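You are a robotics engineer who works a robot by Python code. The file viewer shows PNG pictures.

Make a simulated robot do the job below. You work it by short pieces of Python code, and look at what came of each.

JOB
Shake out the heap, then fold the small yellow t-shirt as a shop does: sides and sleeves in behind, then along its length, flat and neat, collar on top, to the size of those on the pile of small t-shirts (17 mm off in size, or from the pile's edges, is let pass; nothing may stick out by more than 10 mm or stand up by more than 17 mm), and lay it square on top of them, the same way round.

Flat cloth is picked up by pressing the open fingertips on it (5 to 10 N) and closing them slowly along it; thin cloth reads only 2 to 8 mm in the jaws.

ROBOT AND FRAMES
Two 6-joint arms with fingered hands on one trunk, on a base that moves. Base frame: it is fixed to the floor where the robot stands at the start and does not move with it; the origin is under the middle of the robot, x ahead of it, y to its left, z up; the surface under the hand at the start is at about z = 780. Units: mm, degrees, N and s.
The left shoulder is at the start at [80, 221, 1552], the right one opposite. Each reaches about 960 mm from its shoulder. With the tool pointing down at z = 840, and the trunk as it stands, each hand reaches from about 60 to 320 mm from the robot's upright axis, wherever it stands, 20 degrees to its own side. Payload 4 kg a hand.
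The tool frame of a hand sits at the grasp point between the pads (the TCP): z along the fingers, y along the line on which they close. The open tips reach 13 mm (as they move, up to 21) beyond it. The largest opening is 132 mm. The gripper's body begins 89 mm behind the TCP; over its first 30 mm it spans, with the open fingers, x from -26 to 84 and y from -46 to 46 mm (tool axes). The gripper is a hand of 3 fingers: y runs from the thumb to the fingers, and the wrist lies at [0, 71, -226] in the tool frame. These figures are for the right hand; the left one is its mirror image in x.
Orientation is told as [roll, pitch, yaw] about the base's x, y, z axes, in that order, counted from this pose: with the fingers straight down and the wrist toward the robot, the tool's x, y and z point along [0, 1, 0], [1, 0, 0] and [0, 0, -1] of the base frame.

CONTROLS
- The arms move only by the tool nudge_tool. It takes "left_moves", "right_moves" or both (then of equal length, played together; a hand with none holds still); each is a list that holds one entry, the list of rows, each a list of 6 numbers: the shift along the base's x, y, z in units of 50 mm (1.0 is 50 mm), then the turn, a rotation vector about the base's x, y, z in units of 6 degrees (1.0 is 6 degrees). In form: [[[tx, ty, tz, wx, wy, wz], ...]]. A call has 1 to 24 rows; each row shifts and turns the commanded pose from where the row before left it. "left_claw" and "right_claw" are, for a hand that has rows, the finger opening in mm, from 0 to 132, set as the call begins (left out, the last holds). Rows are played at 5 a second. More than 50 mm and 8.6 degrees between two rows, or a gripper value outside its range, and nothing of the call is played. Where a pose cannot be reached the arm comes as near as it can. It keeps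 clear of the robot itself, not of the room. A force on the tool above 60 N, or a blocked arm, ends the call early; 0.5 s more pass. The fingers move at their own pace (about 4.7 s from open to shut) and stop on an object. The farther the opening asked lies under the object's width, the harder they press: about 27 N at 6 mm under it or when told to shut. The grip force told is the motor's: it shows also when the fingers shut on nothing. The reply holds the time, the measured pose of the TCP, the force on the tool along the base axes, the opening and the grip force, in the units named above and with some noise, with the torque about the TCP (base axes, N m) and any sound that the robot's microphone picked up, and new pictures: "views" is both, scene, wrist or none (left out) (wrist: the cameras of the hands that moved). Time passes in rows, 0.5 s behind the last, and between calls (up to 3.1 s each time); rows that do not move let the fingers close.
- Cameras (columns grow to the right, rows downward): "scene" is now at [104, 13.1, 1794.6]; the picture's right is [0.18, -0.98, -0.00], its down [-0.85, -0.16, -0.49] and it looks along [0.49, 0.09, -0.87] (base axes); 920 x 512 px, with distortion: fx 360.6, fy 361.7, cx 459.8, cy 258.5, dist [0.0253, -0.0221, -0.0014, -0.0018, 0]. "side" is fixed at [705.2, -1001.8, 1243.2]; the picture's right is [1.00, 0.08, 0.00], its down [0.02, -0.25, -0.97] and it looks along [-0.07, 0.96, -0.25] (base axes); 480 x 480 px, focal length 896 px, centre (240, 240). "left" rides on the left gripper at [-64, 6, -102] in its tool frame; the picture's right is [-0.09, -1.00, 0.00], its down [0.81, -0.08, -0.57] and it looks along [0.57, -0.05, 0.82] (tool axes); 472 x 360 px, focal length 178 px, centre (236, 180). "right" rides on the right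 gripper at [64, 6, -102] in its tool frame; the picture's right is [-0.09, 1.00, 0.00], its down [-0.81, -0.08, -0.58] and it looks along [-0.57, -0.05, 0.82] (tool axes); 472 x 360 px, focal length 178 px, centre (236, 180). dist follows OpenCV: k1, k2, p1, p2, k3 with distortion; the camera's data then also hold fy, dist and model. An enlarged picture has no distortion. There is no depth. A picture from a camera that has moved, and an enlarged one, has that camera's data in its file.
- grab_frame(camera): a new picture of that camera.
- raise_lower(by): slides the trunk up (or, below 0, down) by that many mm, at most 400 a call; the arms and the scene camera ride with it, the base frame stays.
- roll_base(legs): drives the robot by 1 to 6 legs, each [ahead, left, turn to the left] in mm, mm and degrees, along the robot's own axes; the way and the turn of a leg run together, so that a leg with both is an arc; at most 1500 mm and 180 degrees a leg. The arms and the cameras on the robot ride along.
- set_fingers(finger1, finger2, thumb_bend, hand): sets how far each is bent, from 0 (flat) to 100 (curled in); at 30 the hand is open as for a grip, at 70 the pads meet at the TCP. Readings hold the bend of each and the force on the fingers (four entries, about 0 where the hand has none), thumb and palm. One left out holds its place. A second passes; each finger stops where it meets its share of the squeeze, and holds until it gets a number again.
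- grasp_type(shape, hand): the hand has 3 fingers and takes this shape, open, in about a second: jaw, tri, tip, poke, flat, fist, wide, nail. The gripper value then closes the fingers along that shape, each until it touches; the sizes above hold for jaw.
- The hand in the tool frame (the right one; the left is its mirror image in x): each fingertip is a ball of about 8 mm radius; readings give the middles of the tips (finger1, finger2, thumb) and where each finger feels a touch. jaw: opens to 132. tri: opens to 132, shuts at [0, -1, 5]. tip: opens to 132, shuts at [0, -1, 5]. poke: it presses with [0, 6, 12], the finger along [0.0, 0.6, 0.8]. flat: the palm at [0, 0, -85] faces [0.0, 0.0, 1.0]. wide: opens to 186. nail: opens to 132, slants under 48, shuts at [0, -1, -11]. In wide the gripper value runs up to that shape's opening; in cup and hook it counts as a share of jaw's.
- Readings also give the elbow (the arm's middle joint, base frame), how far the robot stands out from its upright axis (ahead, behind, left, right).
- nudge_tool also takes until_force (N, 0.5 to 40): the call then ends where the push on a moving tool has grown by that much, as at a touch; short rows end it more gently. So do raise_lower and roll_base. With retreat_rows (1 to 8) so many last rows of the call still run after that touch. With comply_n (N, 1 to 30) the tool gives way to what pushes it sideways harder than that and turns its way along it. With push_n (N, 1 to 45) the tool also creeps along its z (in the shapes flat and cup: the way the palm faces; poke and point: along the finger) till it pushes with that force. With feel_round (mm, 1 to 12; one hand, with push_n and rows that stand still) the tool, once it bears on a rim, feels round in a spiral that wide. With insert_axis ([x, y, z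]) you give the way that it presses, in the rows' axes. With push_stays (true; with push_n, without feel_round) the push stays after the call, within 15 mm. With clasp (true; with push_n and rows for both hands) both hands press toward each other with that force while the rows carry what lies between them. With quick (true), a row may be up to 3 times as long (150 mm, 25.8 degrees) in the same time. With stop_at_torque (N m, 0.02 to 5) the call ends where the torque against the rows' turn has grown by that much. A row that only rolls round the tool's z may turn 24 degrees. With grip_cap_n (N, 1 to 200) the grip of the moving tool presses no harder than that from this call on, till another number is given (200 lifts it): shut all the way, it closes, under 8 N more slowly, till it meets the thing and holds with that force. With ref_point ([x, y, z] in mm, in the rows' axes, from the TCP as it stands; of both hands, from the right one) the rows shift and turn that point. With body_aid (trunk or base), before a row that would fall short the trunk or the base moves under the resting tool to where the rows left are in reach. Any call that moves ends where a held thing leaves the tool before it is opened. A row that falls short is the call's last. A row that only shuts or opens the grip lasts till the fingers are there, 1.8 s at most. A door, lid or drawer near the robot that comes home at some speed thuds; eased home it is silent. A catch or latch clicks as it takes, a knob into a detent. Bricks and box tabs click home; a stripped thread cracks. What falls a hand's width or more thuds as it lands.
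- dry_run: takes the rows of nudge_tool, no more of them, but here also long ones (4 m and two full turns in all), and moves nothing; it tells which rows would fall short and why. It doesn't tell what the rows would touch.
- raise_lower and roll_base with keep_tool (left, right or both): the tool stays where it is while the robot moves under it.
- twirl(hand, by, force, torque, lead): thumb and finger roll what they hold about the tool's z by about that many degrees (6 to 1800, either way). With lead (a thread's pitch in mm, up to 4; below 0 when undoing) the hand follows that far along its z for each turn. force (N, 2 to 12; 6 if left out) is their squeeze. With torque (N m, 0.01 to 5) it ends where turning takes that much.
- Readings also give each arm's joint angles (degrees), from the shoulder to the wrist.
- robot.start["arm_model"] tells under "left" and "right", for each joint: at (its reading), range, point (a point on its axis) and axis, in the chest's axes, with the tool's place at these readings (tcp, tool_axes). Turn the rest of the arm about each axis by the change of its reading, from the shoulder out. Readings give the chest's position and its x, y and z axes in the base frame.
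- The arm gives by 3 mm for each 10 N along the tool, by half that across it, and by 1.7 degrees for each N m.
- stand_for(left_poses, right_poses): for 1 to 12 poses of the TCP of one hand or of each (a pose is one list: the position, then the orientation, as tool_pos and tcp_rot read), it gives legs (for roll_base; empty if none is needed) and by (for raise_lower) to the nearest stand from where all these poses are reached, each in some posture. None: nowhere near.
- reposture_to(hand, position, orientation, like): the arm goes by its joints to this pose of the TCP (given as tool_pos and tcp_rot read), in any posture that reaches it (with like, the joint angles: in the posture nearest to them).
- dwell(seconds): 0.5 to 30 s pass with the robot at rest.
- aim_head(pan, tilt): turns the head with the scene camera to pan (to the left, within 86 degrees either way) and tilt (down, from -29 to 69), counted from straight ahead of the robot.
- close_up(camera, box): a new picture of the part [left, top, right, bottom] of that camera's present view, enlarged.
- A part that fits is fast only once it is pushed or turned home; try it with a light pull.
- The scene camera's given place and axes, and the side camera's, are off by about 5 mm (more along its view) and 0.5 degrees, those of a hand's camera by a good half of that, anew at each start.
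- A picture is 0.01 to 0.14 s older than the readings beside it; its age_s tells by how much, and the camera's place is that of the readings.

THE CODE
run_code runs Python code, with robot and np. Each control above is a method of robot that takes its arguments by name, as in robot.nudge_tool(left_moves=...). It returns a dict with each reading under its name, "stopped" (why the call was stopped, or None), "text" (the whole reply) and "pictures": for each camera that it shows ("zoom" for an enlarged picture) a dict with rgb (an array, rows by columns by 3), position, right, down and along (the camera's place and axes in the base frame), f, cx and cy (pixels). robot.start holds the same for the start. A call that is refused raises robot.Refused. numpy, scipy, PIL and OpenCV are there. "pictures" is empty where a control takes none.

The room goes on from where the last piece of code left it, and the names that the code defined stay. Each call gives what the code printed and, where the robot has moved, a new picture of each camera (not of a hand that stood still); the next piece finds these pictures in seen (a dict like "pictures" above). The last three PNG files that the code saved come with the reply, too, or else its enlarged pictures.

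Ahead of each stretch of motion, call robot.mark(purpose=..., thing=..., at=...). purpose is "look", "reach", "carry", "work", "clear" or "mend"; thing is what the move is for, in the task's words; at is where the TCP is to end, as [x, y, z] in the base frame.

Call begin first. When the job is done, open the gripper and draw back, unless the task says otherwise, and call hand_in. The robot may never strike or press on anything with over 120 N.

Request:
begin()

```text
The code runs in /workdir/runs/start0.
clock: 0.0
left_tool_pos: [624.3, 335.6, 976.8]
left_tcp_rot: [0.0, 0.2, 0.0]
left_contact_force: [0.0, 0.0, 0.0]
left_torque: [0.0, 0.0, 0.0]
left_width: 131.9
left_grasp_force: 0.1
left_shape: jaw
left_bend: [30.0, 30.0, 30.0]
left_finger forces: [0.0, 0.0, 0.0, 0.1, 0.0, 0.0]
left_fingertips: [[-12.0, 74.5, 4.5], [12.7, 74.1, 5.7], [0.0, -74.8, 3.9]]
left_joint angles: [10.6, 46.3, 0.0, 30.5, -7.6, -116.1, -11.5]
left_elbow: [372.0, 276.0, 1320.0]
right_tool_pos: [637.0, -242.6, 977.9]
right_tcp_rot: [0.0, 0.1, 0.0]
right_contact_force: [0.0, 0.0, 0.0]
right_torque: [0.0, 0.0, 0.0]
right_width: 131.9
right_grasp_force: 0.1
right_shape: jaw
right_bend: [30.0, 30.0, 30.0]
right_finger forces: [0.0, 0.1, 0.1, 0.0, 0.1, 0.0]
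right_fingertips: [[11.7, 73.5, 4.9], [-11.9, 74.0, 5.0], [0.1, -75.4, 3.7]]
right_joint angles: [2.0, 47.1, 0.0, 29.2, -1.5, -116.1, -2.2]
right_elbow: [380.0, -231.0, 1324.0]
trunk travel left (down, up): [-804.0, 36.0]
robot x, y, heading: [1.1, -1.9, 0.0]
stands out: [760.0, 290.0, 380.0, 300.0]
chest position: [6.0, 0.4, 1551.6]
chest axes: [[1.0, 0.0, -0.0039], [0.0, 1.0, -0.0003], [0.0039, 0.0003, 1.0]]
head pan, tilt: [10.6, 60.2]
at 0 s; pictures: scene, right, left, side
```

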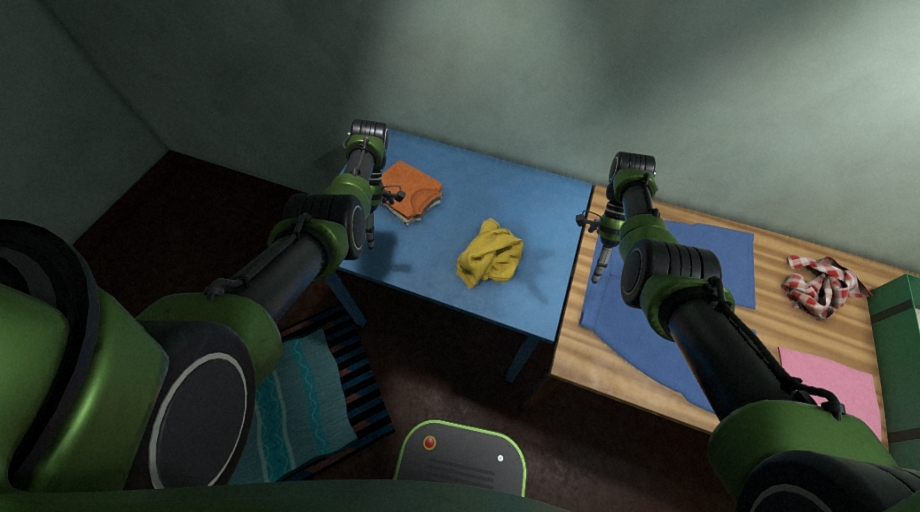

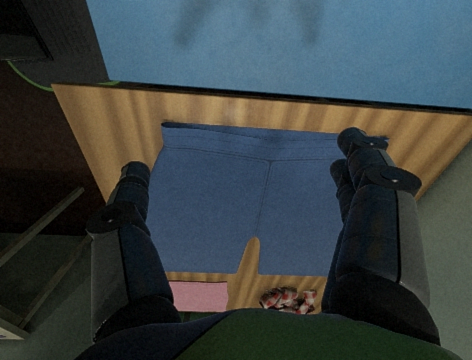

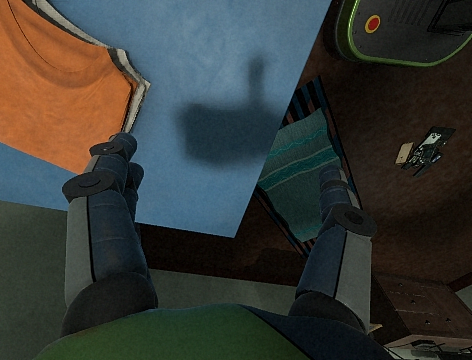

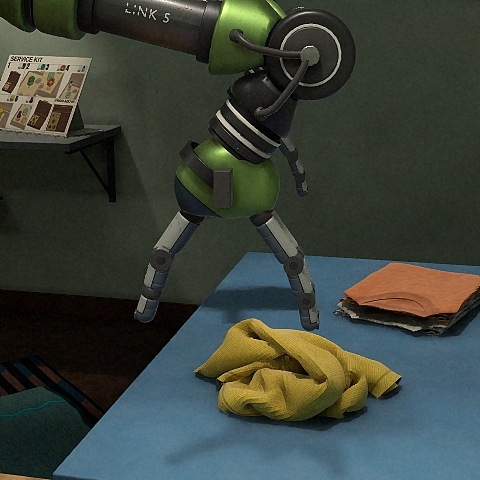

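```python
import numpy as np, cv2
from PIL import Image
print(robot.start.keys())
for k,v in robot.start['pictures'].items():
    print(k,{a:(b if a!='rgb' else b.shape) for a,b in v.items()})
r1=robot.close_up(camera='scene',box=[370,145,470,235])
r2=robot.close_up(camera='scene',box=[435,205,545,305])
r3=robot.close_up(camera='side',box=[320,240,480,360])
for i,r in enumerate([r1,r2,r3]):
    p=r['pictures']['zoom']
    print({a:(b if a!='rgb' else b.shape) for a,b in p.items()})
print(robot.start['arm_model'])
```

```text
dict_keys(['stopped', 'text', 'clock', 'left_tool_pos', 'left_tcp_rot', 'left_contact_force', 'left_torque', 'left_width', 'left_grasp_force', 'left_shape', 'left_bend', 'left_finger forces', 'left_fingertips', 'left_joint angles', 'left_elbow', 'right_tool_pos', 'right_tcp_rot', 'right_contact_force', 'right_torque', 'right_width', 'right_grasp_force', 'right_shape', 'right_bend', 'right_finger forces', 'right_fingertips', 'right_joint angles', 'right_elbow', 'trunk travel left (down, up)', 'robot x, y, heading', 'stands out', 'chest position', 'chest axes', 'head pan, tilt', 'pictures', 'arm_model'])
scene {'position': array([ 104. ,   13.1, 1794.6]), 'right': array([ 1.846e-01, -9.828e-01, -4.000e-04]), 'down': array([-0.8545, -0.1603, -0.494 ]), 'along': array([ 0.4855,  0.0916, -0.8694]), 'f': 360.6, 'cx': 459.8, 'cy': 258.5, 'fy': 361.7, 'dist': array([ 0.0253, -0.0221, -0.0014, -0.0018,  0.    ]), 'model': 'radial', 'age_s': 0.038, 'rgb': (512, 920, 3)}
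right {'position': array([ 642.9, -178.1, 1080.2]), 'right': array([ 9.957e-01, -9.240e-02, -5.000e-04]), 'down': array([-0.0752, -0.8138,  0.5762]), 'along': array([-0.0537, -0.5737, -0.8173]), 'f': 177.7, 'cx': 236.0, 'cy': 180.0, 'age_s': 0.035, 'rgb': (360, 472, 3)}
left {'position': array([ 630.5,  271.8, 1078.8]), 'right': array([-0.9957, -0.0931,  0.0023]), 'down': array([-0.0748,  0.8152,  0.5744]), 'along': array([-0.0553,  0.5716, -0.8186]), 'f': 177.7, 'cx': 236.0, 'cy': 180.0, 'age_s': 0.042, 'rgb': (360, 472, 3)}
side {'position': array([  705.2, -1001.8,  1243.2]), 'right': array([0.997 , 0.0771, 0.    ]), 'down': array([ 0.0194, -0.2513, -0.9677]), 'along': array([-0.0746,  0.9648, -0.2521]), 'f': 895.7, 'cx': 240.0, 'cy': 240.0, 'age_s': 0.045, 'rgb': (480, 480, 3)}
{'position': array([ 104. ,   13.1, 1794.6]), 'right': array([ 1.846e-01, -9.828e-01, -4.000e-04]), 'down': array([-0.8545, -0.1603, -0.494 ]), 'along': array([ 0.4855,  0.0916, -0.8694]), 'f': 2061.1, 'cx': 686.4, 'cy': 644.4, 'age_s': 0.038, 'rgb': (511, 920, 3)}
{'position': array([ 104. ,   13.1, 1794.6]), 'right': array([ 1.846e-01, -9.828e-01, -4.000e-04]), 'down': array([-0.8545, -0.1603, -0.494 ]), 'along': array([ 0.4855,  0.0916, -0.8694]), 'f': 1849.2, 'cx': 305.1, 'cy': 273.1, 'age_s': 0.038, 'rgb': (511, 920, 3)}
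{'position': array([  705.2, -1001.8,  1243.2]), 'right': array([0.997 , 0.0771, 0.    ]), 'down': array([ 0.0194, -0.2513, -0.9677]), 'along': array([-0.0746,  0.9648, -0.2521]), 'f': 2687.1, 'cx': -240.0, 'cy': 60.0, 'age_s': 0.045, 'rgb': (480, 480, 3)}
{'left': {'at': [10.62, 46.33, 0.0, 30.46, -7.55, -116.06, -11.51], 'range': [[-107.0, 107.0], [-66.0, 124.0], [0.0, 0.0], [2.0, 147.0], [-164.0, 164.0], [-115.0, 115.0], [-172.0, 172.0]], 'point': [[73.6, 220.4, 104.1], [74.0, 220.4, 0.5], [154.3, 235.4, -76.9], [367.3, 275.3, -229.9], [463.7, 293.3, -291.4], [686.4, 335.0, -343.7], [641.7, 335.0, -397.6]], 'axis': [[-0.0039, -0.0003, 1.0], [0.1842, -0.9829, 0.0004], [0.0, 0.0, 0.0], [0.1842, -0.9829, 0.0004], [-0.9577, -0.1794, 0.2248], [0.1536, -0.9799, -0.1277], [0.6392, 0.0, 0.769]], 'slides': [False, False, False, False, False, False, False], 'tcp': [616.8, 335.0, -569.7], 'tool_axes': [[-0.0001, 1.0, 0.0001], [1.0, 0.0001, 0.0047], [0.0047, 0.0001, -1.0]]}, 'right': {'at': [2.02, 47.11, 0.0, 29.16, -1.45, -116.09, -2.18], 'range': [[-107.0, 107.0], [-66.0, 124.0], [0.0, 0.0], [2.0, 147.0], [-164.0, 164.0], [-115.0, 115.0], [-172.0, 172.0]], 'point': [[73.6, -221.3, 104.0], [74.0, -221.3, 0.4], [156.7, -224.1, -75.9], [375.3, -231.8, -225.9], [472.7, -235.2, -288.4], [698.7, -243.1, -342.7], [654.1, -243.1, -396.7]], 'axis': [[0.0039, 0.0003, -1.0], [-0.0352, -0.9994, -0.0004], [0.0, 0.0, 0.0], [-0.0352, -0.9994, -0.0004], [0.9717, -0.0341, -0.2338], [-0.0293, -0.9993, 0.0243], [-0.6379, 0.0, -0.7701]], 'slides': [False, False, False, False, False, False, False], 'tcp': [629.5, -243.1, -568.8], 'tool_axes': [[0.0, 1.0, 0.0], [1.0, 0.0, 0.0064], [0.0064, 0.0, -1.0]]}}
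at 0 s; pictures: 002_zoom.png, 003_zoom.png, 004_zoom.png
```

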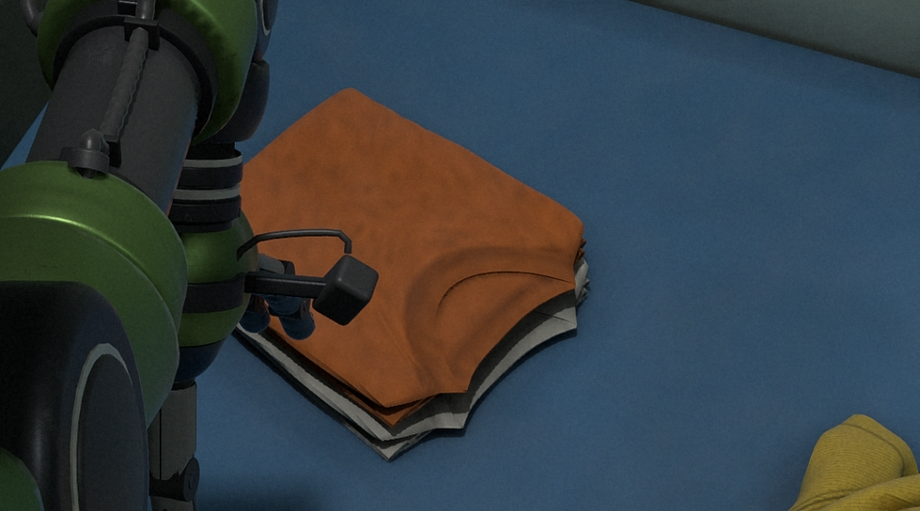

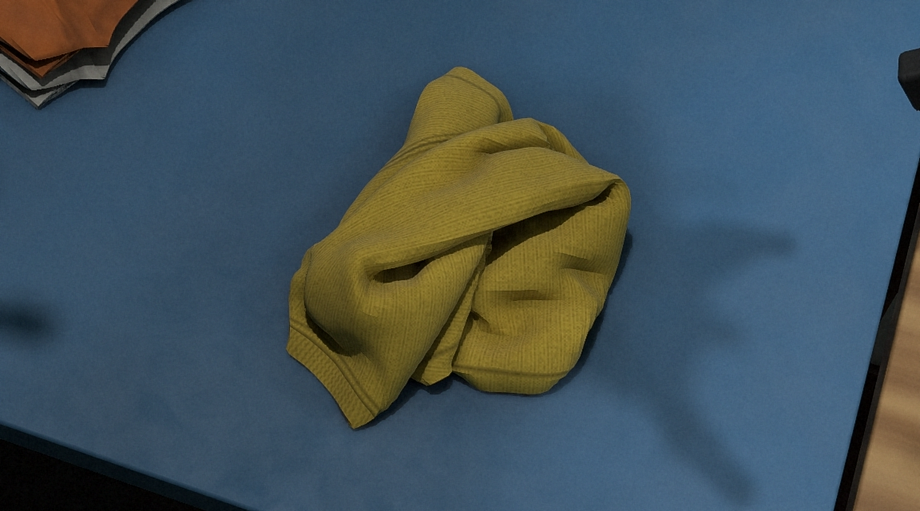

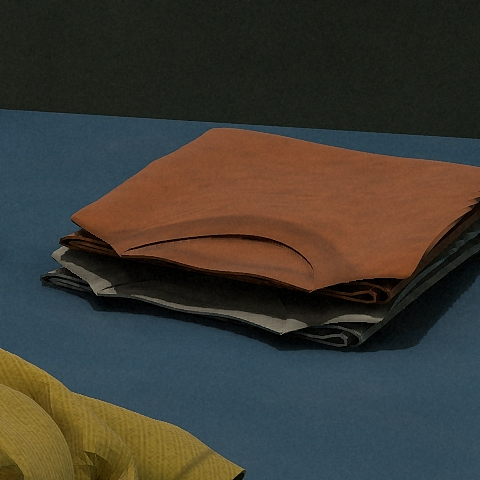

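```python
def ray(p,u,v):
    fy=p.get('fy',p['f'])
    if 'dist' in p:
        K=np.array([[p['f'],0,p['cx']],[0,fy,p['cy']],[0,0,1]])
        x,y=cv2.undistortPoints(np.array([[[u,v]]],float),K,np.array(p['dist']))[0,0]
    else:
        x=(u-p['cx'])/p['f']; y=(v-p['cy'])/fy
    d=np.array(p['along'])+x*np.array(p['right'])+y*np.array(p['down'])
    return np.array(p['position'],float),d/np.linalg.norm(d)
def px(p,u,v,z=780):
    o,d=ray(p,u,v); return o+d*(z-o[2])/d[2]
def proj(p,P):
    P=np.asarray(P,float); q=P-np.array(p['position'])
    Z=q@np.array(p['along']); x=q@np.array(p['right'])/Z; y=q@np.array(p['down'])/Z
    if 'dist' in p:
        k1,k2,p1,p2,k3=p['dist']; r2=x*x+y*y; g=1+k1*r2+k2*r2**2+k3*r2**3
        x,y=x*g+2*p1*x*y+p2*(r2+2*x*x), y*g+p1*(r2+2*y*y)+2*p2*x*y
    return np.stack([p['cx']+p['f']*x,p['cy']+p.get('fy',p['f'])*y],-1)
def tri(*obs):
    A=np.zeros((3,3));b=np.zeros(3);rs=[]
    for p,u,v in obs:
        o,d=ray(p,u,v);M=np.eye(3)-np.outer(d,d);A+=M;b+=M@o;rs.append((o,M))
    X=np.linalg.solve(A,b)
    return X,[float(np.linalg.norm(M@(X-o))) for o,M in rs]
def plan(p,name,xr=(400,1050),yr=(-250,600),z=780,s=1.2,grid=50,gain=1.5,marks=()):
    # picture: up = +x, left = +y
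    xs=np.arange(xr[1],xr[0],-1/s); ys=np.arange(yr[1],yr[0],-1/s)
    X,Y=np.meshgrid(xs,ys,indexing='ij')
    uv=proj(p,np.stack([X,Y,np.full_like(X,z)],-1)).astype(np.float32)
    im=cv2.remap(np.ascontiguousarray(p['rgb']),uv[...,0],uv[...,1],cv2.INTER_CUBIC)
    im=np.clip(im.astype(float)*gain,0,255).astype(np.uint8)
    if grid:
        ov=im.copy()
        for x in range(int(np.ceil(xr[0]/grid))*grid,int(xr[1])+1,grid):
            r=int(round((xr[1]-x)*s)); cv2.line(ov,(0,r),(im.shape[1],r),(255,255,255),1)
        for y in range(int(np.ceil(yr[0]/grid))*grid,int(yr[1])+1,grid):
            c=int(round((yr[1]-y)*s)); cv2.line(ov,(c,0),(c,im.shape[0]),(255,255,255),1)
        im=cv2.addWeighted(im,0.8,ov,0.2,0)
        for x in range(int(np.ceil(xr[0]/grid))*grid,int(xr[1])+1,grid):
            r=int(round((xr[1]-x)*s)); cv2.putText(im,str(x),(2,r-2),0,0.38,(255,255,255),1,cv2.LINE_AA)
        for y in range(int(np.ceil(yr[0]/grid))*grid,int(yr[1])+1,grid):
            c=int(round((yr[1]-y)*s)); cv2.putText(im,str(y),(c+2,12),0,0.38,(255,255,255),1,cv2.LINE_AA)
    for m in marks:
        cv2.circle(im,(int(round((yr[1]-m[1])*s)),int(round((xr[1]-m[0])*s))),4,(255,0,255),1,cv2.LINE_AA)
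    if name: Image.fromarray(im).save(name)
    return im
S0=robot.start['pictures']
zp=r1['pictures']['zoom']; zh=r2['pictures']['zoom']; zs=r3['pictures']['zoom']
for uv in [(388,128),(592,184),(554,341),(339,268)]: print(px(S0['scene'],*uv))
print(tri((S0['scene'],554,341),(S0['side'],53,474)))
print('collar near',tri((zp,468,391),(zs,121,255)))
print('collar far',tri((zp,574,288),(zs,309,291)))
print('sh near',tri((zp,387,406),(zs,71,219)))
print('sh far',tri((zp,584,228),(zs,409,277)))
print('bottom near',tri((zp,390,460),(zs,41,282)))
big=robot.close_up(camera='scene',box=[310,100,630,360])['pictures']['zoom']
plan(big,'plan.png')
```

```text
[1211.40256545  516.5449233   780.        ]
[1065.86273314 -297.33395283  780.        ]
[ 454.08644307 -195.16949674  780.        ]
[565.63814316 490.58612353 780.        ]
(array([ 452.41916304, -195.02036102,  782.31140701]), [0.9029920279019024, 0.9029920279019087])
collar near (array([789.37503356, 272.3242919 , 816.76404155]), [4.222032574160504, 4.222032574160169])
collar far (array([876.15100536, 227.76237172, 816.25329305]), [4.388366800374685, 4.38836680037486])
sh near (array([766.41591146, 314.5281948 , 821.48725747]), [4.644256730656592, 4.644256730656605])
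sh far (array([921.48829318, 231.01384508, 821.92294087]), [2.104357069192867, 2.1043570691931666])
bottom near (array([752.0618855 , 313.31710629, 787.47198075]), [4.622182743693404, 4.622182743693317])
at 0 s; pictures: plan.png
```

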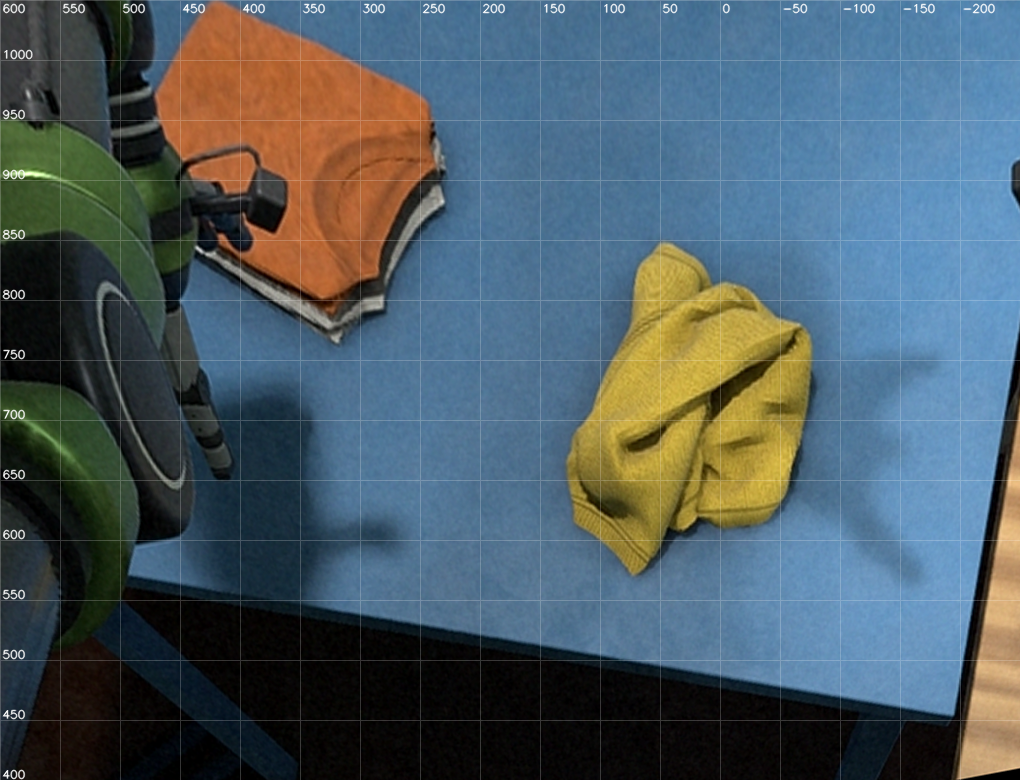

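```python
def bright(p,name,g=1.6,sc=1):
    im=np.clip(p['rgb'].astype(float)*g,0,255).astype(np.uint8)
    if sc!=1: im=cv2.resize(im,None,fx=sc,fy=sc,interpolation=cv2.INTER_CUBIC)
    Image.fromarray(im).save(name)
a=robot.close_up(camera='scene',box=[450,214,530,292])['pictures']['zoom']
b=robot.close_up(camera='side',box=[185,300,305,430])['pictures']['zoom']
c=robot.close_up(camera='side',box=[290,310,410,430])['pictures']['zoom']
bright(a,'a.png',1.6,1.6);bright(b,'b.png',1.8,1.8);bright(c,'c.png',1.8,1.8)
```

```text
at 0 s; pictures: a.png, b.png, c.png
```

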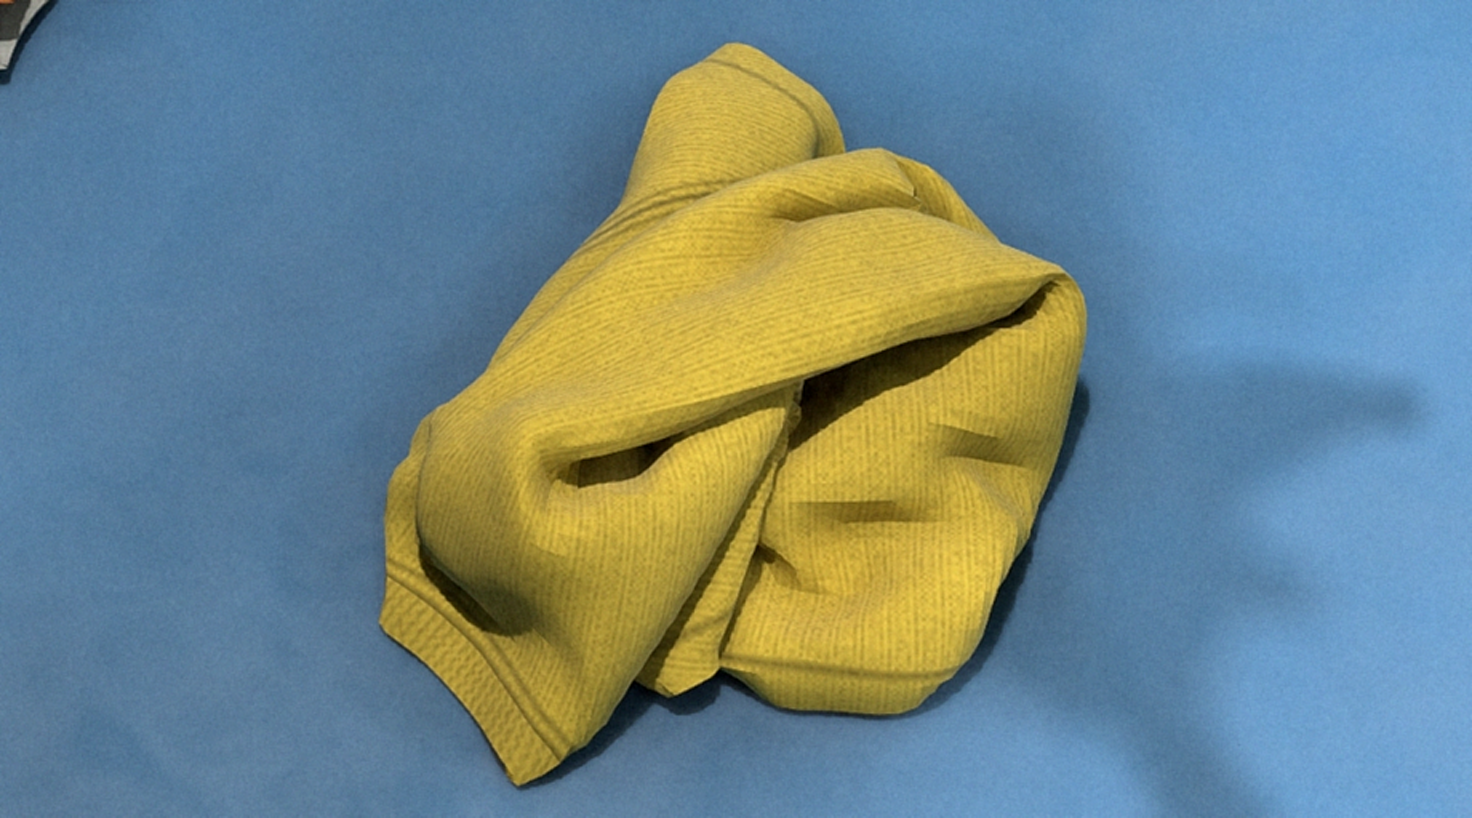

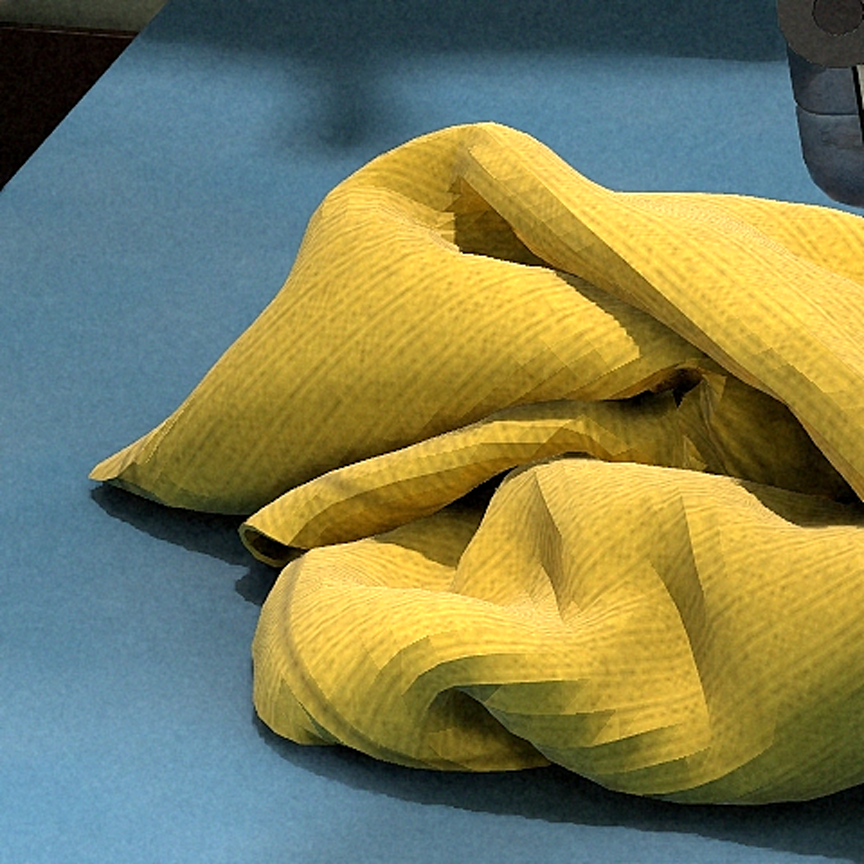

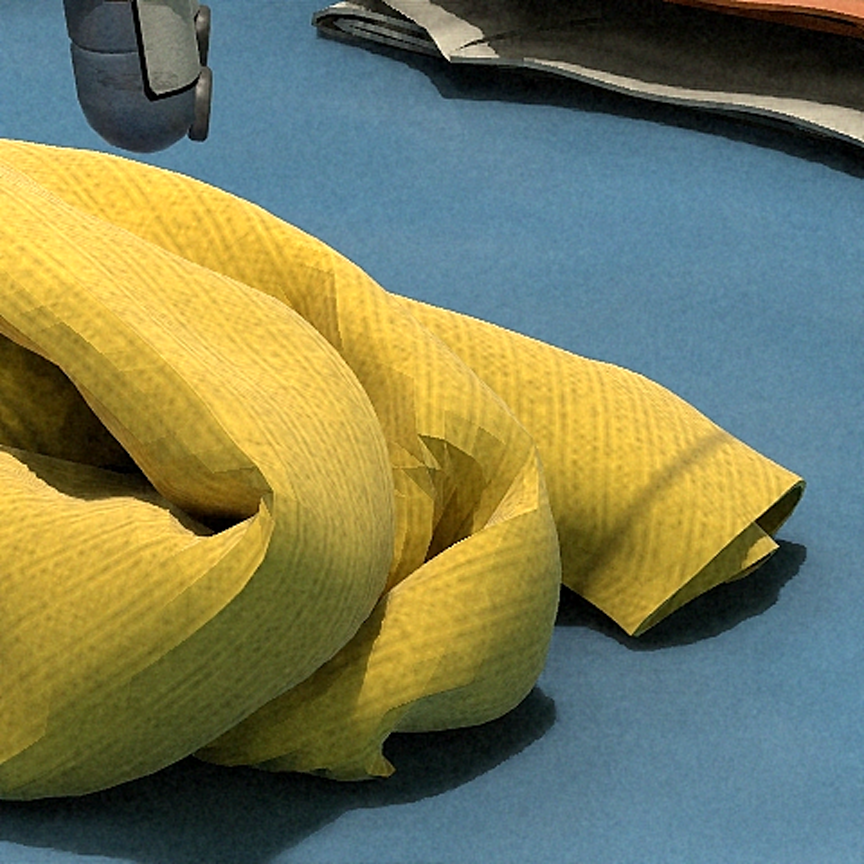

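```python
from scipy.spatial.transform import Rotation as Rot
from scipy.optimize import least_squares
AM=robot.start['arm_model']
R0=np.array([[0,1,0],[1,0,0],[0,0,-1]],float).T
def rpy2R(rpy): return Rot.from_euler('xyz',rpy,degrees=True).as_matrix()@R0
def R2rpy(R): return Rot.from_matrix(R@R0.T).as_euler('xyz',degrees=True)
JI=[0,1,3,4,5,6]
def fk(h,q):
    m=AM[h]; R=np.eye(3); t=np.zeros(3); pts=[]
    for k,i in enumerate(JI):
        p=np.array(m['point'][i]); ax=np.array(m['axis'][i]); ax=ax/np.linalg.norm(ax)
        pts.append(R@p+t)
        Ri=Rot.from_rotvec(ax*np.radians(q[k]-m['at'][i])).as_matrix()
        t=R@(p-Ri@p)+t; R=R@Ri
    return R@np.array(m['tcp'])+t, R@np.array(m['tool_axes']).T, np.array(pts)
def chest(x=0,y=0,hd=0,z=1551.6):
    Rz=Rot.from_euler('z',hd,degrees=True).as_matrix()
    return np.array([x,y,z])+Rz@np.array([4.9,2.3,0]),Rz
def ik(h,P,R,ch,q0=None):
    c,Rc=ch; Pl=Rc.T@(np.array(P,float)-c); Rl=Rc.T@R
    m=AM[h]; lo=np.array([m['range'][i][0] for i in JI]); hi=np.array([m['range'][i][1] for i in JI])
    if q0 is None: q0=[m['at'][i] for i in JI]
    q0=np.clip(q0,lo+0.01,hi-0.01)
    def f(q):
        p,Rq,_=fk(h,q); return np.r_[p-Pl,200*Rot.from_matrix(Rq@Rl.T).as_rotvec()]
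    s=least_squares(f,q0,bounds=(lo,hi),max_nfev=60)
    return s.x,float(np.linalg.norm(s.fun)),fk(h,s.x)[2]@Rc.T+c
np.set_printoptions(precision=1,suppress=True,linewidth=160)
print('neck B',tri((a,515/1.6,785/1.6),(b,90/1.8,477/1.8)))
print('sleeve tip',tri((a,735/1.6,43/1.6),(c,805/1.8,483/1.8)))
print('mid fold',tri((a,675/1.6,695/1.6),(b,240/1.8,527/1.8)))
print('ridge',tri((a,1060/1.6,280/1.6),(c,265/1.8,500/1.8)))
for uv in [(382,625),(388,490),(430,415),(515,785)]: print(uv,px(a,uv[0]/1.6,uv[1]/1.6,790),px(a,uv[0]/1.6,uv[1]/1.6,820))
for z in [1551,1400,1300,1200]:
  for yaw in [0,-45,-90,-135,45,90,135]:
    out=[]
    for x in [500,600,700,800,900]:
        q,e,_=ik('right',[x,0,795],rpy2R([0,0,yaw]),chest(z=z))
        out.append('%d:%4.0f(%4.0f)'%(x,e,q[4]))
    print(z,yaw,out)
```

```text
neck B (array([564.2,  70.9, 786.6]), [2.650723704910113, 2.6507237049101002])
sleeve tip (array([828.7,  46. , 799.4]), [3.3522878029597303, 3.3522878029600265])
mid fold (array([597.7,  29.5, 795. ]), [2.412468158771587, 2.4124681587717682])
ridge (array([732.5, -62.9, 839.5]), [2.512048809098947, 2.512048809099108])
(382, 625) [609.7 119.5 790. ] [594.6 116.3 820. ]
(388, 490) [655.2 126.4 790. ] [638.8 123.  820. ]
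(430, 415) [683.5 118.7 790. ] [666.2 115.5 820. ]
(515, 785) [565.5  71.6 790. ] [551.7  69.8 820. ]
1551 0 ['500:  25( -84)', '600:  73( -78)', '700: 127( -72)', '800: 186( -66)', '900: 251( -61)']
1551 -45 ['500:   6( -72)', '600:  56( -67)', '700: 112( -62)', '800: 173( -57)', '900: 238( -52)']
1551 -90 ['500:   0( -57)', '600:  30( -47)', '700:  87( -42)', '800: 150( -39)', '900: 218( -36)']
1551 -135 ['500:   0( -31)', '600:   7( -19)', '700:  67( -17)', '800: 132( -16)', '900: 202( -15)']
1551 45 ['500:  27( -85)', '600:  73( -78)', '700: 126( -71)', '800: 184( -65)', '900: 248( -60)']
1551 90 ['500:  11( -75)', '600:  57( -67)', '700: 109( -60)', '800: 167( -53)', '900: 232( -47)']
1551 135 ['500:   0( -63)', '600:  30( -47)', '700:  84( -39)', '800: 145( -33)', '900: 212( -29)']
1400 0 ['500:  30(-115)', '600:  10(-101)', '700:  65( -92)', '800: 125( -83)', '900: 189( -74)']
1400 -45 ['500:   0(-106)', '600:   0( -96)', '700:  47( -80)', '800: 107( -72)', '900: 173( -64)']
1400 -90 ['500:   0( -80)', '600:   0( -77)', '700:  16( -60)', '800:  79( -51)', '900: 147( -45)']
1400 -135 ['500:   0( -58)', '600:   0( -54)', '700:   0( -43)', '800:  54( -27)', '900: 125( -21)']
1400 45 ['500:  34(-115)', '600:  10(-101)', '700:  64( -91)', '800: 122( -81)', '900: 185( -72)']
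1400 90 ['500:   0(-111)', '600:   0( -97)', '700:  43( -78)', '800: 101( -67)', '900: 165( -58)']
1400 135 ['500:   0( -86)', '600:   0( -77)', '700:  11( -56)', '800:  71( -46)', '900: 138( -37)']
1300 0 ['500:  73(-115)', '600:  18(-109)', '700:  37(-105)', '800:  97( -95)', '900: 160( -84)']
1300 -45 ['500:  14(-115)', '600:  39( -97)', '700:  17( -93)', '800:  78( -83)', '900: 143( -73)']
1300 -90 ['500:   0( -93)', '600:  73( -77)', '700:   0( -80)', '800:  46( -62)', '900: 113( -52)']
1300 -135 ['500:   0( -74)', '600:   0( -70)', '700:   0( -62)', '800:  19( -38)', '900:  88( -29)']
1300 45 ['500:  71(-115)', '600:  18(-109)', '700:  35(-104)', '800:  94( -93)', '900: 156( -81)']
1300 90 ['500:  35(-115)', '600:   0(-113)', '700:  13( -90)', '800:  70( -78)', '900: 133( -66)']
1300 135 ['500:   0( -99)', '600:   0( -90)', '700:   0( -77)', '800:  38( -56)', '900: 104( -44)']
1200 0 ['500: 121(-115)', '600:  51(-115)', '700:  17(-115)', '800:  78(-105)', '900: 141( -93)']
1200 -45 ['500: 121(-115)', '600:  41(-115)', '700:   0(-109)', '800:  58( -93)', '900: 122( -81)']
1200 -90 ['500: 155( -95)', '600:   0(-102)', '700:   0( -93)', '800:  25( -72)', '900:  91( -60)']
1200 -135 ['500: 183( -76)', '600:   0( -84)', '700:   0( -76)', '800:   0( -56)', '900:  63( -38)']
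1200 45 ['500: 125(-115)', '600:  51(-115)', '700:  15(-115)', '800:  75(-103)', '900: 137( -91)']
1200 90 ['500: 116(-115)', '600:  42(-115)', '700:   0(-108)', '800:  50( -88)', '900: 112( -75)']
1200 135 ['500: 148(-100)', '600:   0(-102)', '700:   0( -90)', '800:  16( -66)', '900:  80( -53)']
at 0 s; pictures: none, as the robot has not moved
```

```python
def ikm(h,P,R,ch,q0=None):
    best=None
    sg=1 if h=='right' else -1
    seeds=[q0] if q0 is not None else []
    for q7 in [-150,-80,0,80,150]:
        seeds.append([10,30,60,0,-60,q7])
    for s in seeds:
        r=ik(h,P,R,ch,s)
        if best is None or r[1]<best[1]-0.01: best=r
        if best[1]<0.1: break
    return best
print(px(S0['scene'],460,421,0),px(S0['scene'],460,421,250),px(S0['scene'],460,421,350))
for z in [1400,1300]:
  for yaw in [-90,-135,-160,-180,150]:
    out=[]
    for x in [350,450,550,650,750]:
        q,e,_=ikm('right',[x,-100,795],rpy2R([0,0,yaw]),chest(z=z))
        out.append('%d:%3.0f'%(x,e)+str(np.round(q[3:]).astype(int)))
    print(z,yaw,out)
```

```text
[272.9  44.1   0. ] [249.4  39.8 250. ] [239.9  38.1 350. ]
1400 -90 ['350:  0[ 39 -87 101]', '450:  0[ 40 -90  99]', '550:  0[-140   88  -84]', '650:  0[-139   80  -92]', '750: 37[ 44 -62  74]']
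1400 -135 ['350:  0[ 21 -58 147]', '450:  0[ 23 -63 143]', '550:  0[ 25 -62 139]', '650:  0[ 28 -57 134]', '750:  8[ 41 -37 114]']
1400 -160 ['350:  3[  -5  -53 -172]', '450:  9[  6 -56 172]', '550:  0[  5 -55 172]', '650:  0[  8 -50 168]', '750:  0[ 15 -29 158]']
1400 -180 ['350:  0[ -22  -59 -143]', '450:  0[ -16  -59 -155]', '550:  0[ -13  -56 -160]', '650:  0[ -11  -50 -162]', '750:  0[ -15  -29 -158]']
1400 150 ['350:  0[ -37  -79 -111]', '450:  0[ -34  -74 -120]', '550:  0[ -32  -69 -124]', '650:  0[ -32  -61 -124]', '750: 10[ -43  -40 -108]']
1300 -90 ['350:  0[  40 -100  112]', '450:  0[  41 -102  110]', '550:  0[  41 -100  106]', '650:  0[-140   94  -80]', '750:  5[ 42 -74  82]']
1300 -135 ['350:  0[ 18 -74 153]', '450:  0[ 21 -78 149]', '550:  0[ 23 -77 146]', '650:  0[ 24 -72 142]', '750:  0[ 27 -61 134]']
1300 -160 ['350:  6[  -6  -70 -172]', '450: 14[  7 -72 172]', '550:  4[  6 -71 172]', '650:  0[  7 -66 170]', '750:  0[  9 -55 166]']
1300 -180 ['350:  0[ -20  -75 -150]', '450:  0[ -14  -75 -159]', '550:  0[ -11  -73 -164]', '650:  0[  -9  -66 -166]', '750:  0[  -9  -55 -166]']
1300 150 ['350:  0[ -36  -92 -121]', '450:  0[ -32  -88 -130]', '550:  0[ -30  -83 -133]', '650:  0[ -29  -76 -133]', '750:  0[ -30  -63 -128]']
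at 0 s; pictures: none, as the robot has not moved
```

```python
f1=robot.close_up(camera='scene',box=[230,270,610,512])['pictures']['zoom']
f2=robot.close_up(camera='left',box=[236,0,472,270])['pictures']['zoom']
bright(f1,'a.png',3,1.3);bright(f2,'b.png',3,2)
for uv in [(394,430),(350,300),(362,325),(510,380),(395,482),(526,497)]: print(uv,px(S0['scene'],*uv,0),px(S0['scene'],*uv,250))
print(px(S0['left'],318,75,0))
```

```text
(394, 430) [182.7 328.8   0. ] [171.7 284.8 250. ]
(350, 300) [746.8 732.9  -0. ] [657.3 632.6 250. ]
(362, 325) [625.3 625.9   0. ] [552.7 540.5 250. ]
(510, 380) [ 493.1 -158.6    0. ] [ 438.9 -134.7  250. ]
(395, 482) [ -7.5 270.    0. ] [  8.  234.2 250. ]
(526, 497) [  40.7 -278.7    0. ] [  49.6 -238.1  250. ]
[191.7 315.6   0. ]
at 0 s; pictures: a.png, b.png
```

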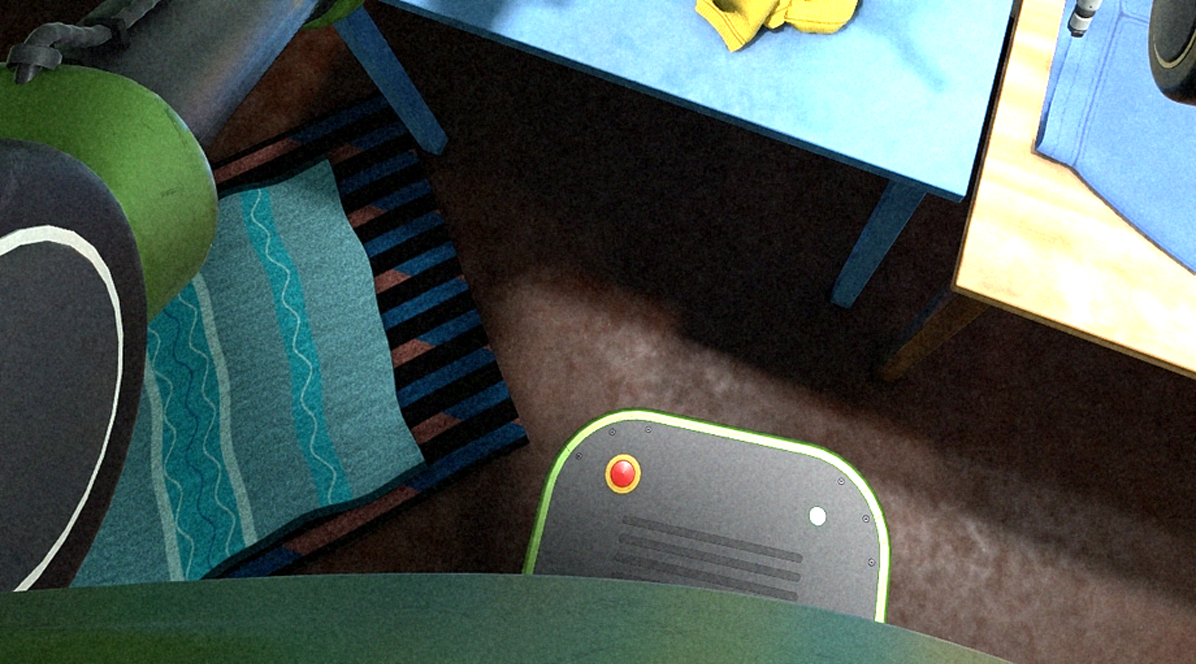

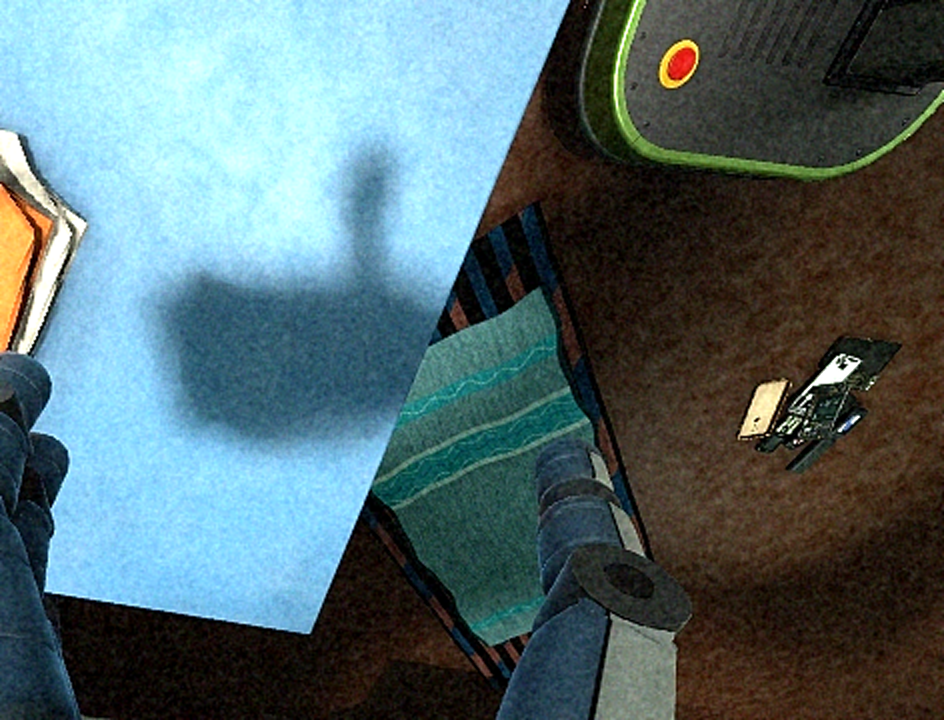

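```python
from scipy.spatial.transform import Slerp
from scipy.interpolate import PchipInterpolator, CubicSpline
ST=dict(robot.start)
LOG=[]
def upd(r,show=True):
    global ST
    for k,v in r.items():
        if k not in('pictures',): ST[k]=v
    LOG.append({k:v for k,v in r.items() if k!='pictures'})
    if show:
        print('t',r.get('clock'),'stopped',r.get('stopped'),'base',r.get('robot x, y, heading'),'chest z',r.get('chest position',[0,0,0])[2])
        for h in('left','right'):
            if h+'_tool_pos' in r:
                print(' ',h,r[h+'_tool_pos'],r[h+'_tcp_rot'],'F',r[h+'_contact_force'],'w',r[h+'_width'],'g',r[h+'_grasp_force'],'q',r.get(h+'_joint angles'))
    return r
def pose(h): return np.array(ST[h+'_tool_pos'],float),rpy2R(ST[h+'_tcp_rot'])
def curchest():
    return np.array(ST['chest position'],float),np.array(ST['chest axes'],float).T
def Rz(a): return Rot.from_euler('z',a,degrees=True).as_matrix()
def Rax(ax,a):
    ax=np.array(ax,float); return Rot.from_rotvec(ax/np.linalg.norm(ax)*np.radians(a)).as_matrix()
def down(yaw): return rpy2R([0,0,yaw])
def lean(R,dirdeg,a):
    # tip the fingers by a degrees toward the horizontal direction dirdeg
    d=np.array([np.cos(np.radians(dirdeg)),np.sin(np.radians(dirdeg)),0]); return Rax(np.cross([0,0,-1],d),a)@R
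def torows(P,Rs):
    rows=[]
    for i in range(1,len(P)):
        rows.append([float(v) for v in np.r_[(P[i]-P[i-1])/50,np.degrees(Rot.from_matrix(Rs[i]@Rs[i-1].T).as_rotvec())/6]])
    return rows
def sample(wps,ns,smooth=True):
    # wps: [(P,R)...] including the start; ns: rows per stretch
    t=np.r_[0,np.cumsum(ns)]; P=np.array([w[0] for w in wps],float); tt=np.arange(t[-1]+1)
    if smooth and len(wps)>2: Ps=PchipInterpolator(t,P)(tt)
    else: Ps=np.stack([np.interp(tt,t,P[:,k]) for k in range(3)],1)
    Rs=Slerp(t,Rot.from_matrix(np.array([w[1] for w in wps])))(tt).as_matrix()
    return Ps,Rs
def check(h,Ps,Rs,ch=None,q0=None,every=1):
    ch=ch or curchest(); q=q0 if q0 is not None else [ST[h+'_joint angles'][i] for i in JI]; worst=0;out=[]
    for P,R in list(zip(Ps,Rs))[::every]:
        q,e,pts=ik(h,P,R,ch,q); worst=max(worst,e); out.append((q,e,pts))
    return worst,out
def build(L=None,R=None,ns=None,smooth=True,chk=True):
    kw={}
    for h,w in(('left',L),('right',R)):
        if w is None: continue
        Ps,Rs=sample([pose(h)]+list(w),ns,smooth); rows=torows(Ps,Rs); A=np.array(rows)
        msg='%s rows %d max step %.0f mm %.1f deg'%(h,len(rows),np.linalg.norm(A[:,:3],axis=1).max()*50,np.linalg.norm(A[:,3:],axis=1).max()*6)
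        if chk:
            wv,o=check(h,Ps,Rs); msg+=' ikerr %.1f qend %s'%(wv,np.round(o[-1][0]))
        print(msg)
        kw[h+'_moves']=[rows]
    return kw
kw=build(L=[([390,100,1120],down(147))],R=[([450,-250,1200],down(-120))],ns=[19])
d=robot.dry_run(**kw); print(d['text'])
```

```text
left rows 19 max step 19 mm 7.7 deg ikerr 262.8 qend [-17.  61.   2.  14. -83. 160.]
right rows 19 max step 15 mm 6.3 deg ikerr 229.7 qend [  15.   69.    2.   42. -110.  108.]
left hand would fall short: row 1, 2, 3, 4, 5, 6, 7, 8, 9, 10, 11, 12, 13, 14, 15, 16, 17, 18, 19 (row 1: joint 5 at its end (1 is at the shoulder); short by 19.0 mm and 7.0 degrees; another posture of the arm reaches the last pose; with body_aid the robot looks for a place from which the rows are in reach)
right hand would fall short: row 1, 2, 3, 4, 5, 6, 7, 8, 9, 10, 11, 12, 13, 14, 15, 16, 17, 18, 19 (row 1: joint 5 at its end (1 is at the shoulder); short by 15.0 mm and 6.0 degrees; no clear posture reaches the last pose from here; it does with the base -100.0 mm ahead and 0.0 to the left; it does with the tool turned by [13.0, -8.0, 0.0] degrees about the base axes; with body_aid the robot looks for a place from which the rows are in reach)
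left fingertips at the last pose, as now bent (base frame): [[332.0, 150.0, 1116.0], [319.0, 130.0, 1116.0], [451.0, 59.0, 1117.0]]
right fingertips at the last pose, as now bent (base frame): [[421.0, -320.0, 1197.0], [401.0, -308.0, 1197.0], [486.0, -185.0, 1198.0]]
at 0 s; pictures: scene, side
```

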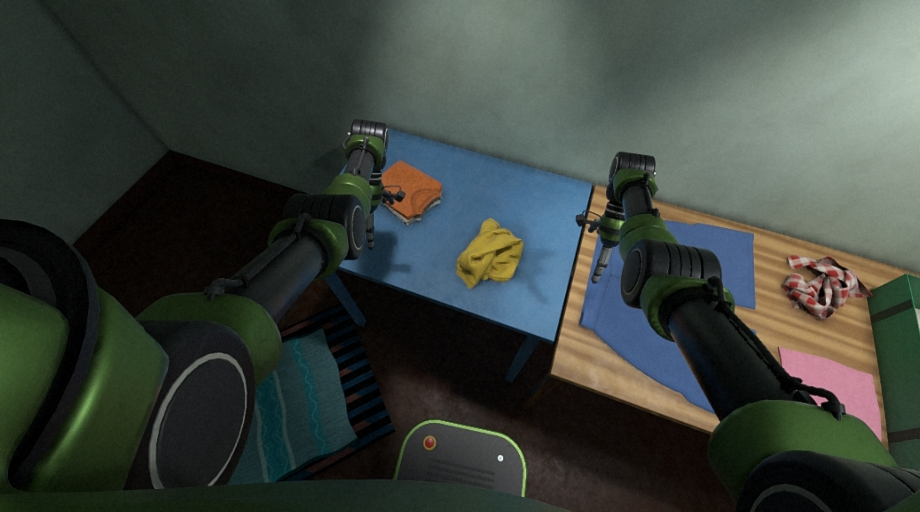

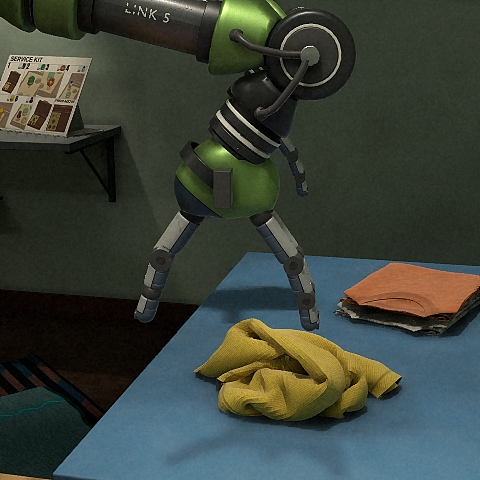

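```python
def qnow(h): return np.array([ST[h+'_joint angles'][i] for i in JI],float)
def fkw(h,q,ch=None):
    c,Rc=ch or curchest(); p,R,pts=fk(h,q); return Rc@p+c,Rc@R,pts@Rc.T+c
def jpath(h,q1,n,P1=None,R1=None):
    q0=qnow(h); P0,Ra=pose(h); p0,r0,_=fkw(h,q0); dp=P0-p0; dR=Rot.from_matrix(Ra@r0.T).as_rotvec()
    Ps=[];Rs=[]
    for i in range(n+1):
        s=i/n; p,r,_=fkw(h,q0+(q1-q0)*s); Ps.append(p+dp*(1-s)); Rs.append(Rot.from_rotvec(dR*(1-s)).as_matrix()@r)
    return np.array(Ps),np.array(Rs)
qL,e,_=ik('left',[390,100,1110],down(147),curchest(),[-17,20,90,14,-83,160]);print(qL,e)
qR,e,_=ik('right',[480,-270,1130],lean(down(-135),0,10),curchest(),[0,20,90,20,-83,140]);print(qR,e)
PL,RL=jpath('left',qL,22);PR,RR=jpath('right',qR,22)
print(np.c_[PL,[R2rpy(r) for r in RL],PR,[R2rpy(r) for r in RR]][::2])
kw=dict(left_moves=[torows(PL,RL)],right_moves=[torows(PR,RR)])
for k in kw:
    A=np.array(kw[k][0]);print(np.linalg.norm(A[:,:3],axis=1).max()*50,np.linalg.norm(A[:,3:],axis=1).max()*6)
d=robot.dry_run(**kw); print(d['text'])
```

```text
[-18.2 -12.1 135.9   9.5 -84.8 167.7] 5.048881421458523e-13
[ 17.6  -1.7 127.3  37.6 -93.1 128.1] 3.8978338482593053e-13
[[ 624.3  335.6  976.8   -0.     0.2    0.   637.  -242.6  977.9    0.     0.1    0. ]
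 [ 640.9  332.   969.7    8.6   -8.     9.9  650.6 -261.3  974.9   -3.3   -6.6  -11.5]
 [ 647.9  325.2  971.1   13.7  -17.3   20.4  656.9 -279.6  977.1   -4.4  -12.8  -23.5]
 [ 644.5  314.9  978.4   14.8  -26.4   32.4  655.9 -296.2  983.5   -3.3  -18.   -36.4]
 [ 631.1  300.9  989.    11.6  -34.    47.   647.9 -310.   993.1   -0.5  -21.5  -50.2]
 [ 608.7  282.9 1001.     4.5  -38.4   64.6  633.8 -319.9 1005.2    3.5  -22.8  -64.5]
 [ 579.2  261.  1013.2   -4.4  -38.4   83.6  614.6 -325.1 1019.4    7.6  -21.8  -78.8]
 [ 544.9  235.1 1025.6  -11.5  -34.   101.1  591.6 -325.  1035.7   11.   -18.6  -92.2]
 [ 507.5  205.4 1039.4  -14.7  -26.5  115.6  565.8 -319.3 1054.3   12.9  -13.5 -104.5]
 [ 468.8  172.2 1056.4  -13.5  -17.4  127.4  538.2 -308.  1075.8   12.9   -7.2 -115.4]
 [ 429.6  136.6 1079.1   -8.5   -8.2  137.5  509.5 -291.5 1100.8   11.    -0.2 -125.3]
 [ 390.   100.  1110.     0.     0.   147.   480.  -270.  1130.     7.1    7.1 -134.6]]
31.702644785987243 7.943878956597491
24.031934456634858 6.91965427745442
every row is in reach
left fingertips at the last pose, as now bent (base frame): [[332.0, 150.0, 1107.0], [319.0, 129.0, 1107.0], [450.0, 58.0, 1108.0]]
right fingertips at the last pose, as now bent (base frame): [[435.0, -331.0, 1119.0], [418.0, -314.0, 1116.0], [530.0, -217.0, 1137.0]]
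at 0 s; pictures: scene, side
```

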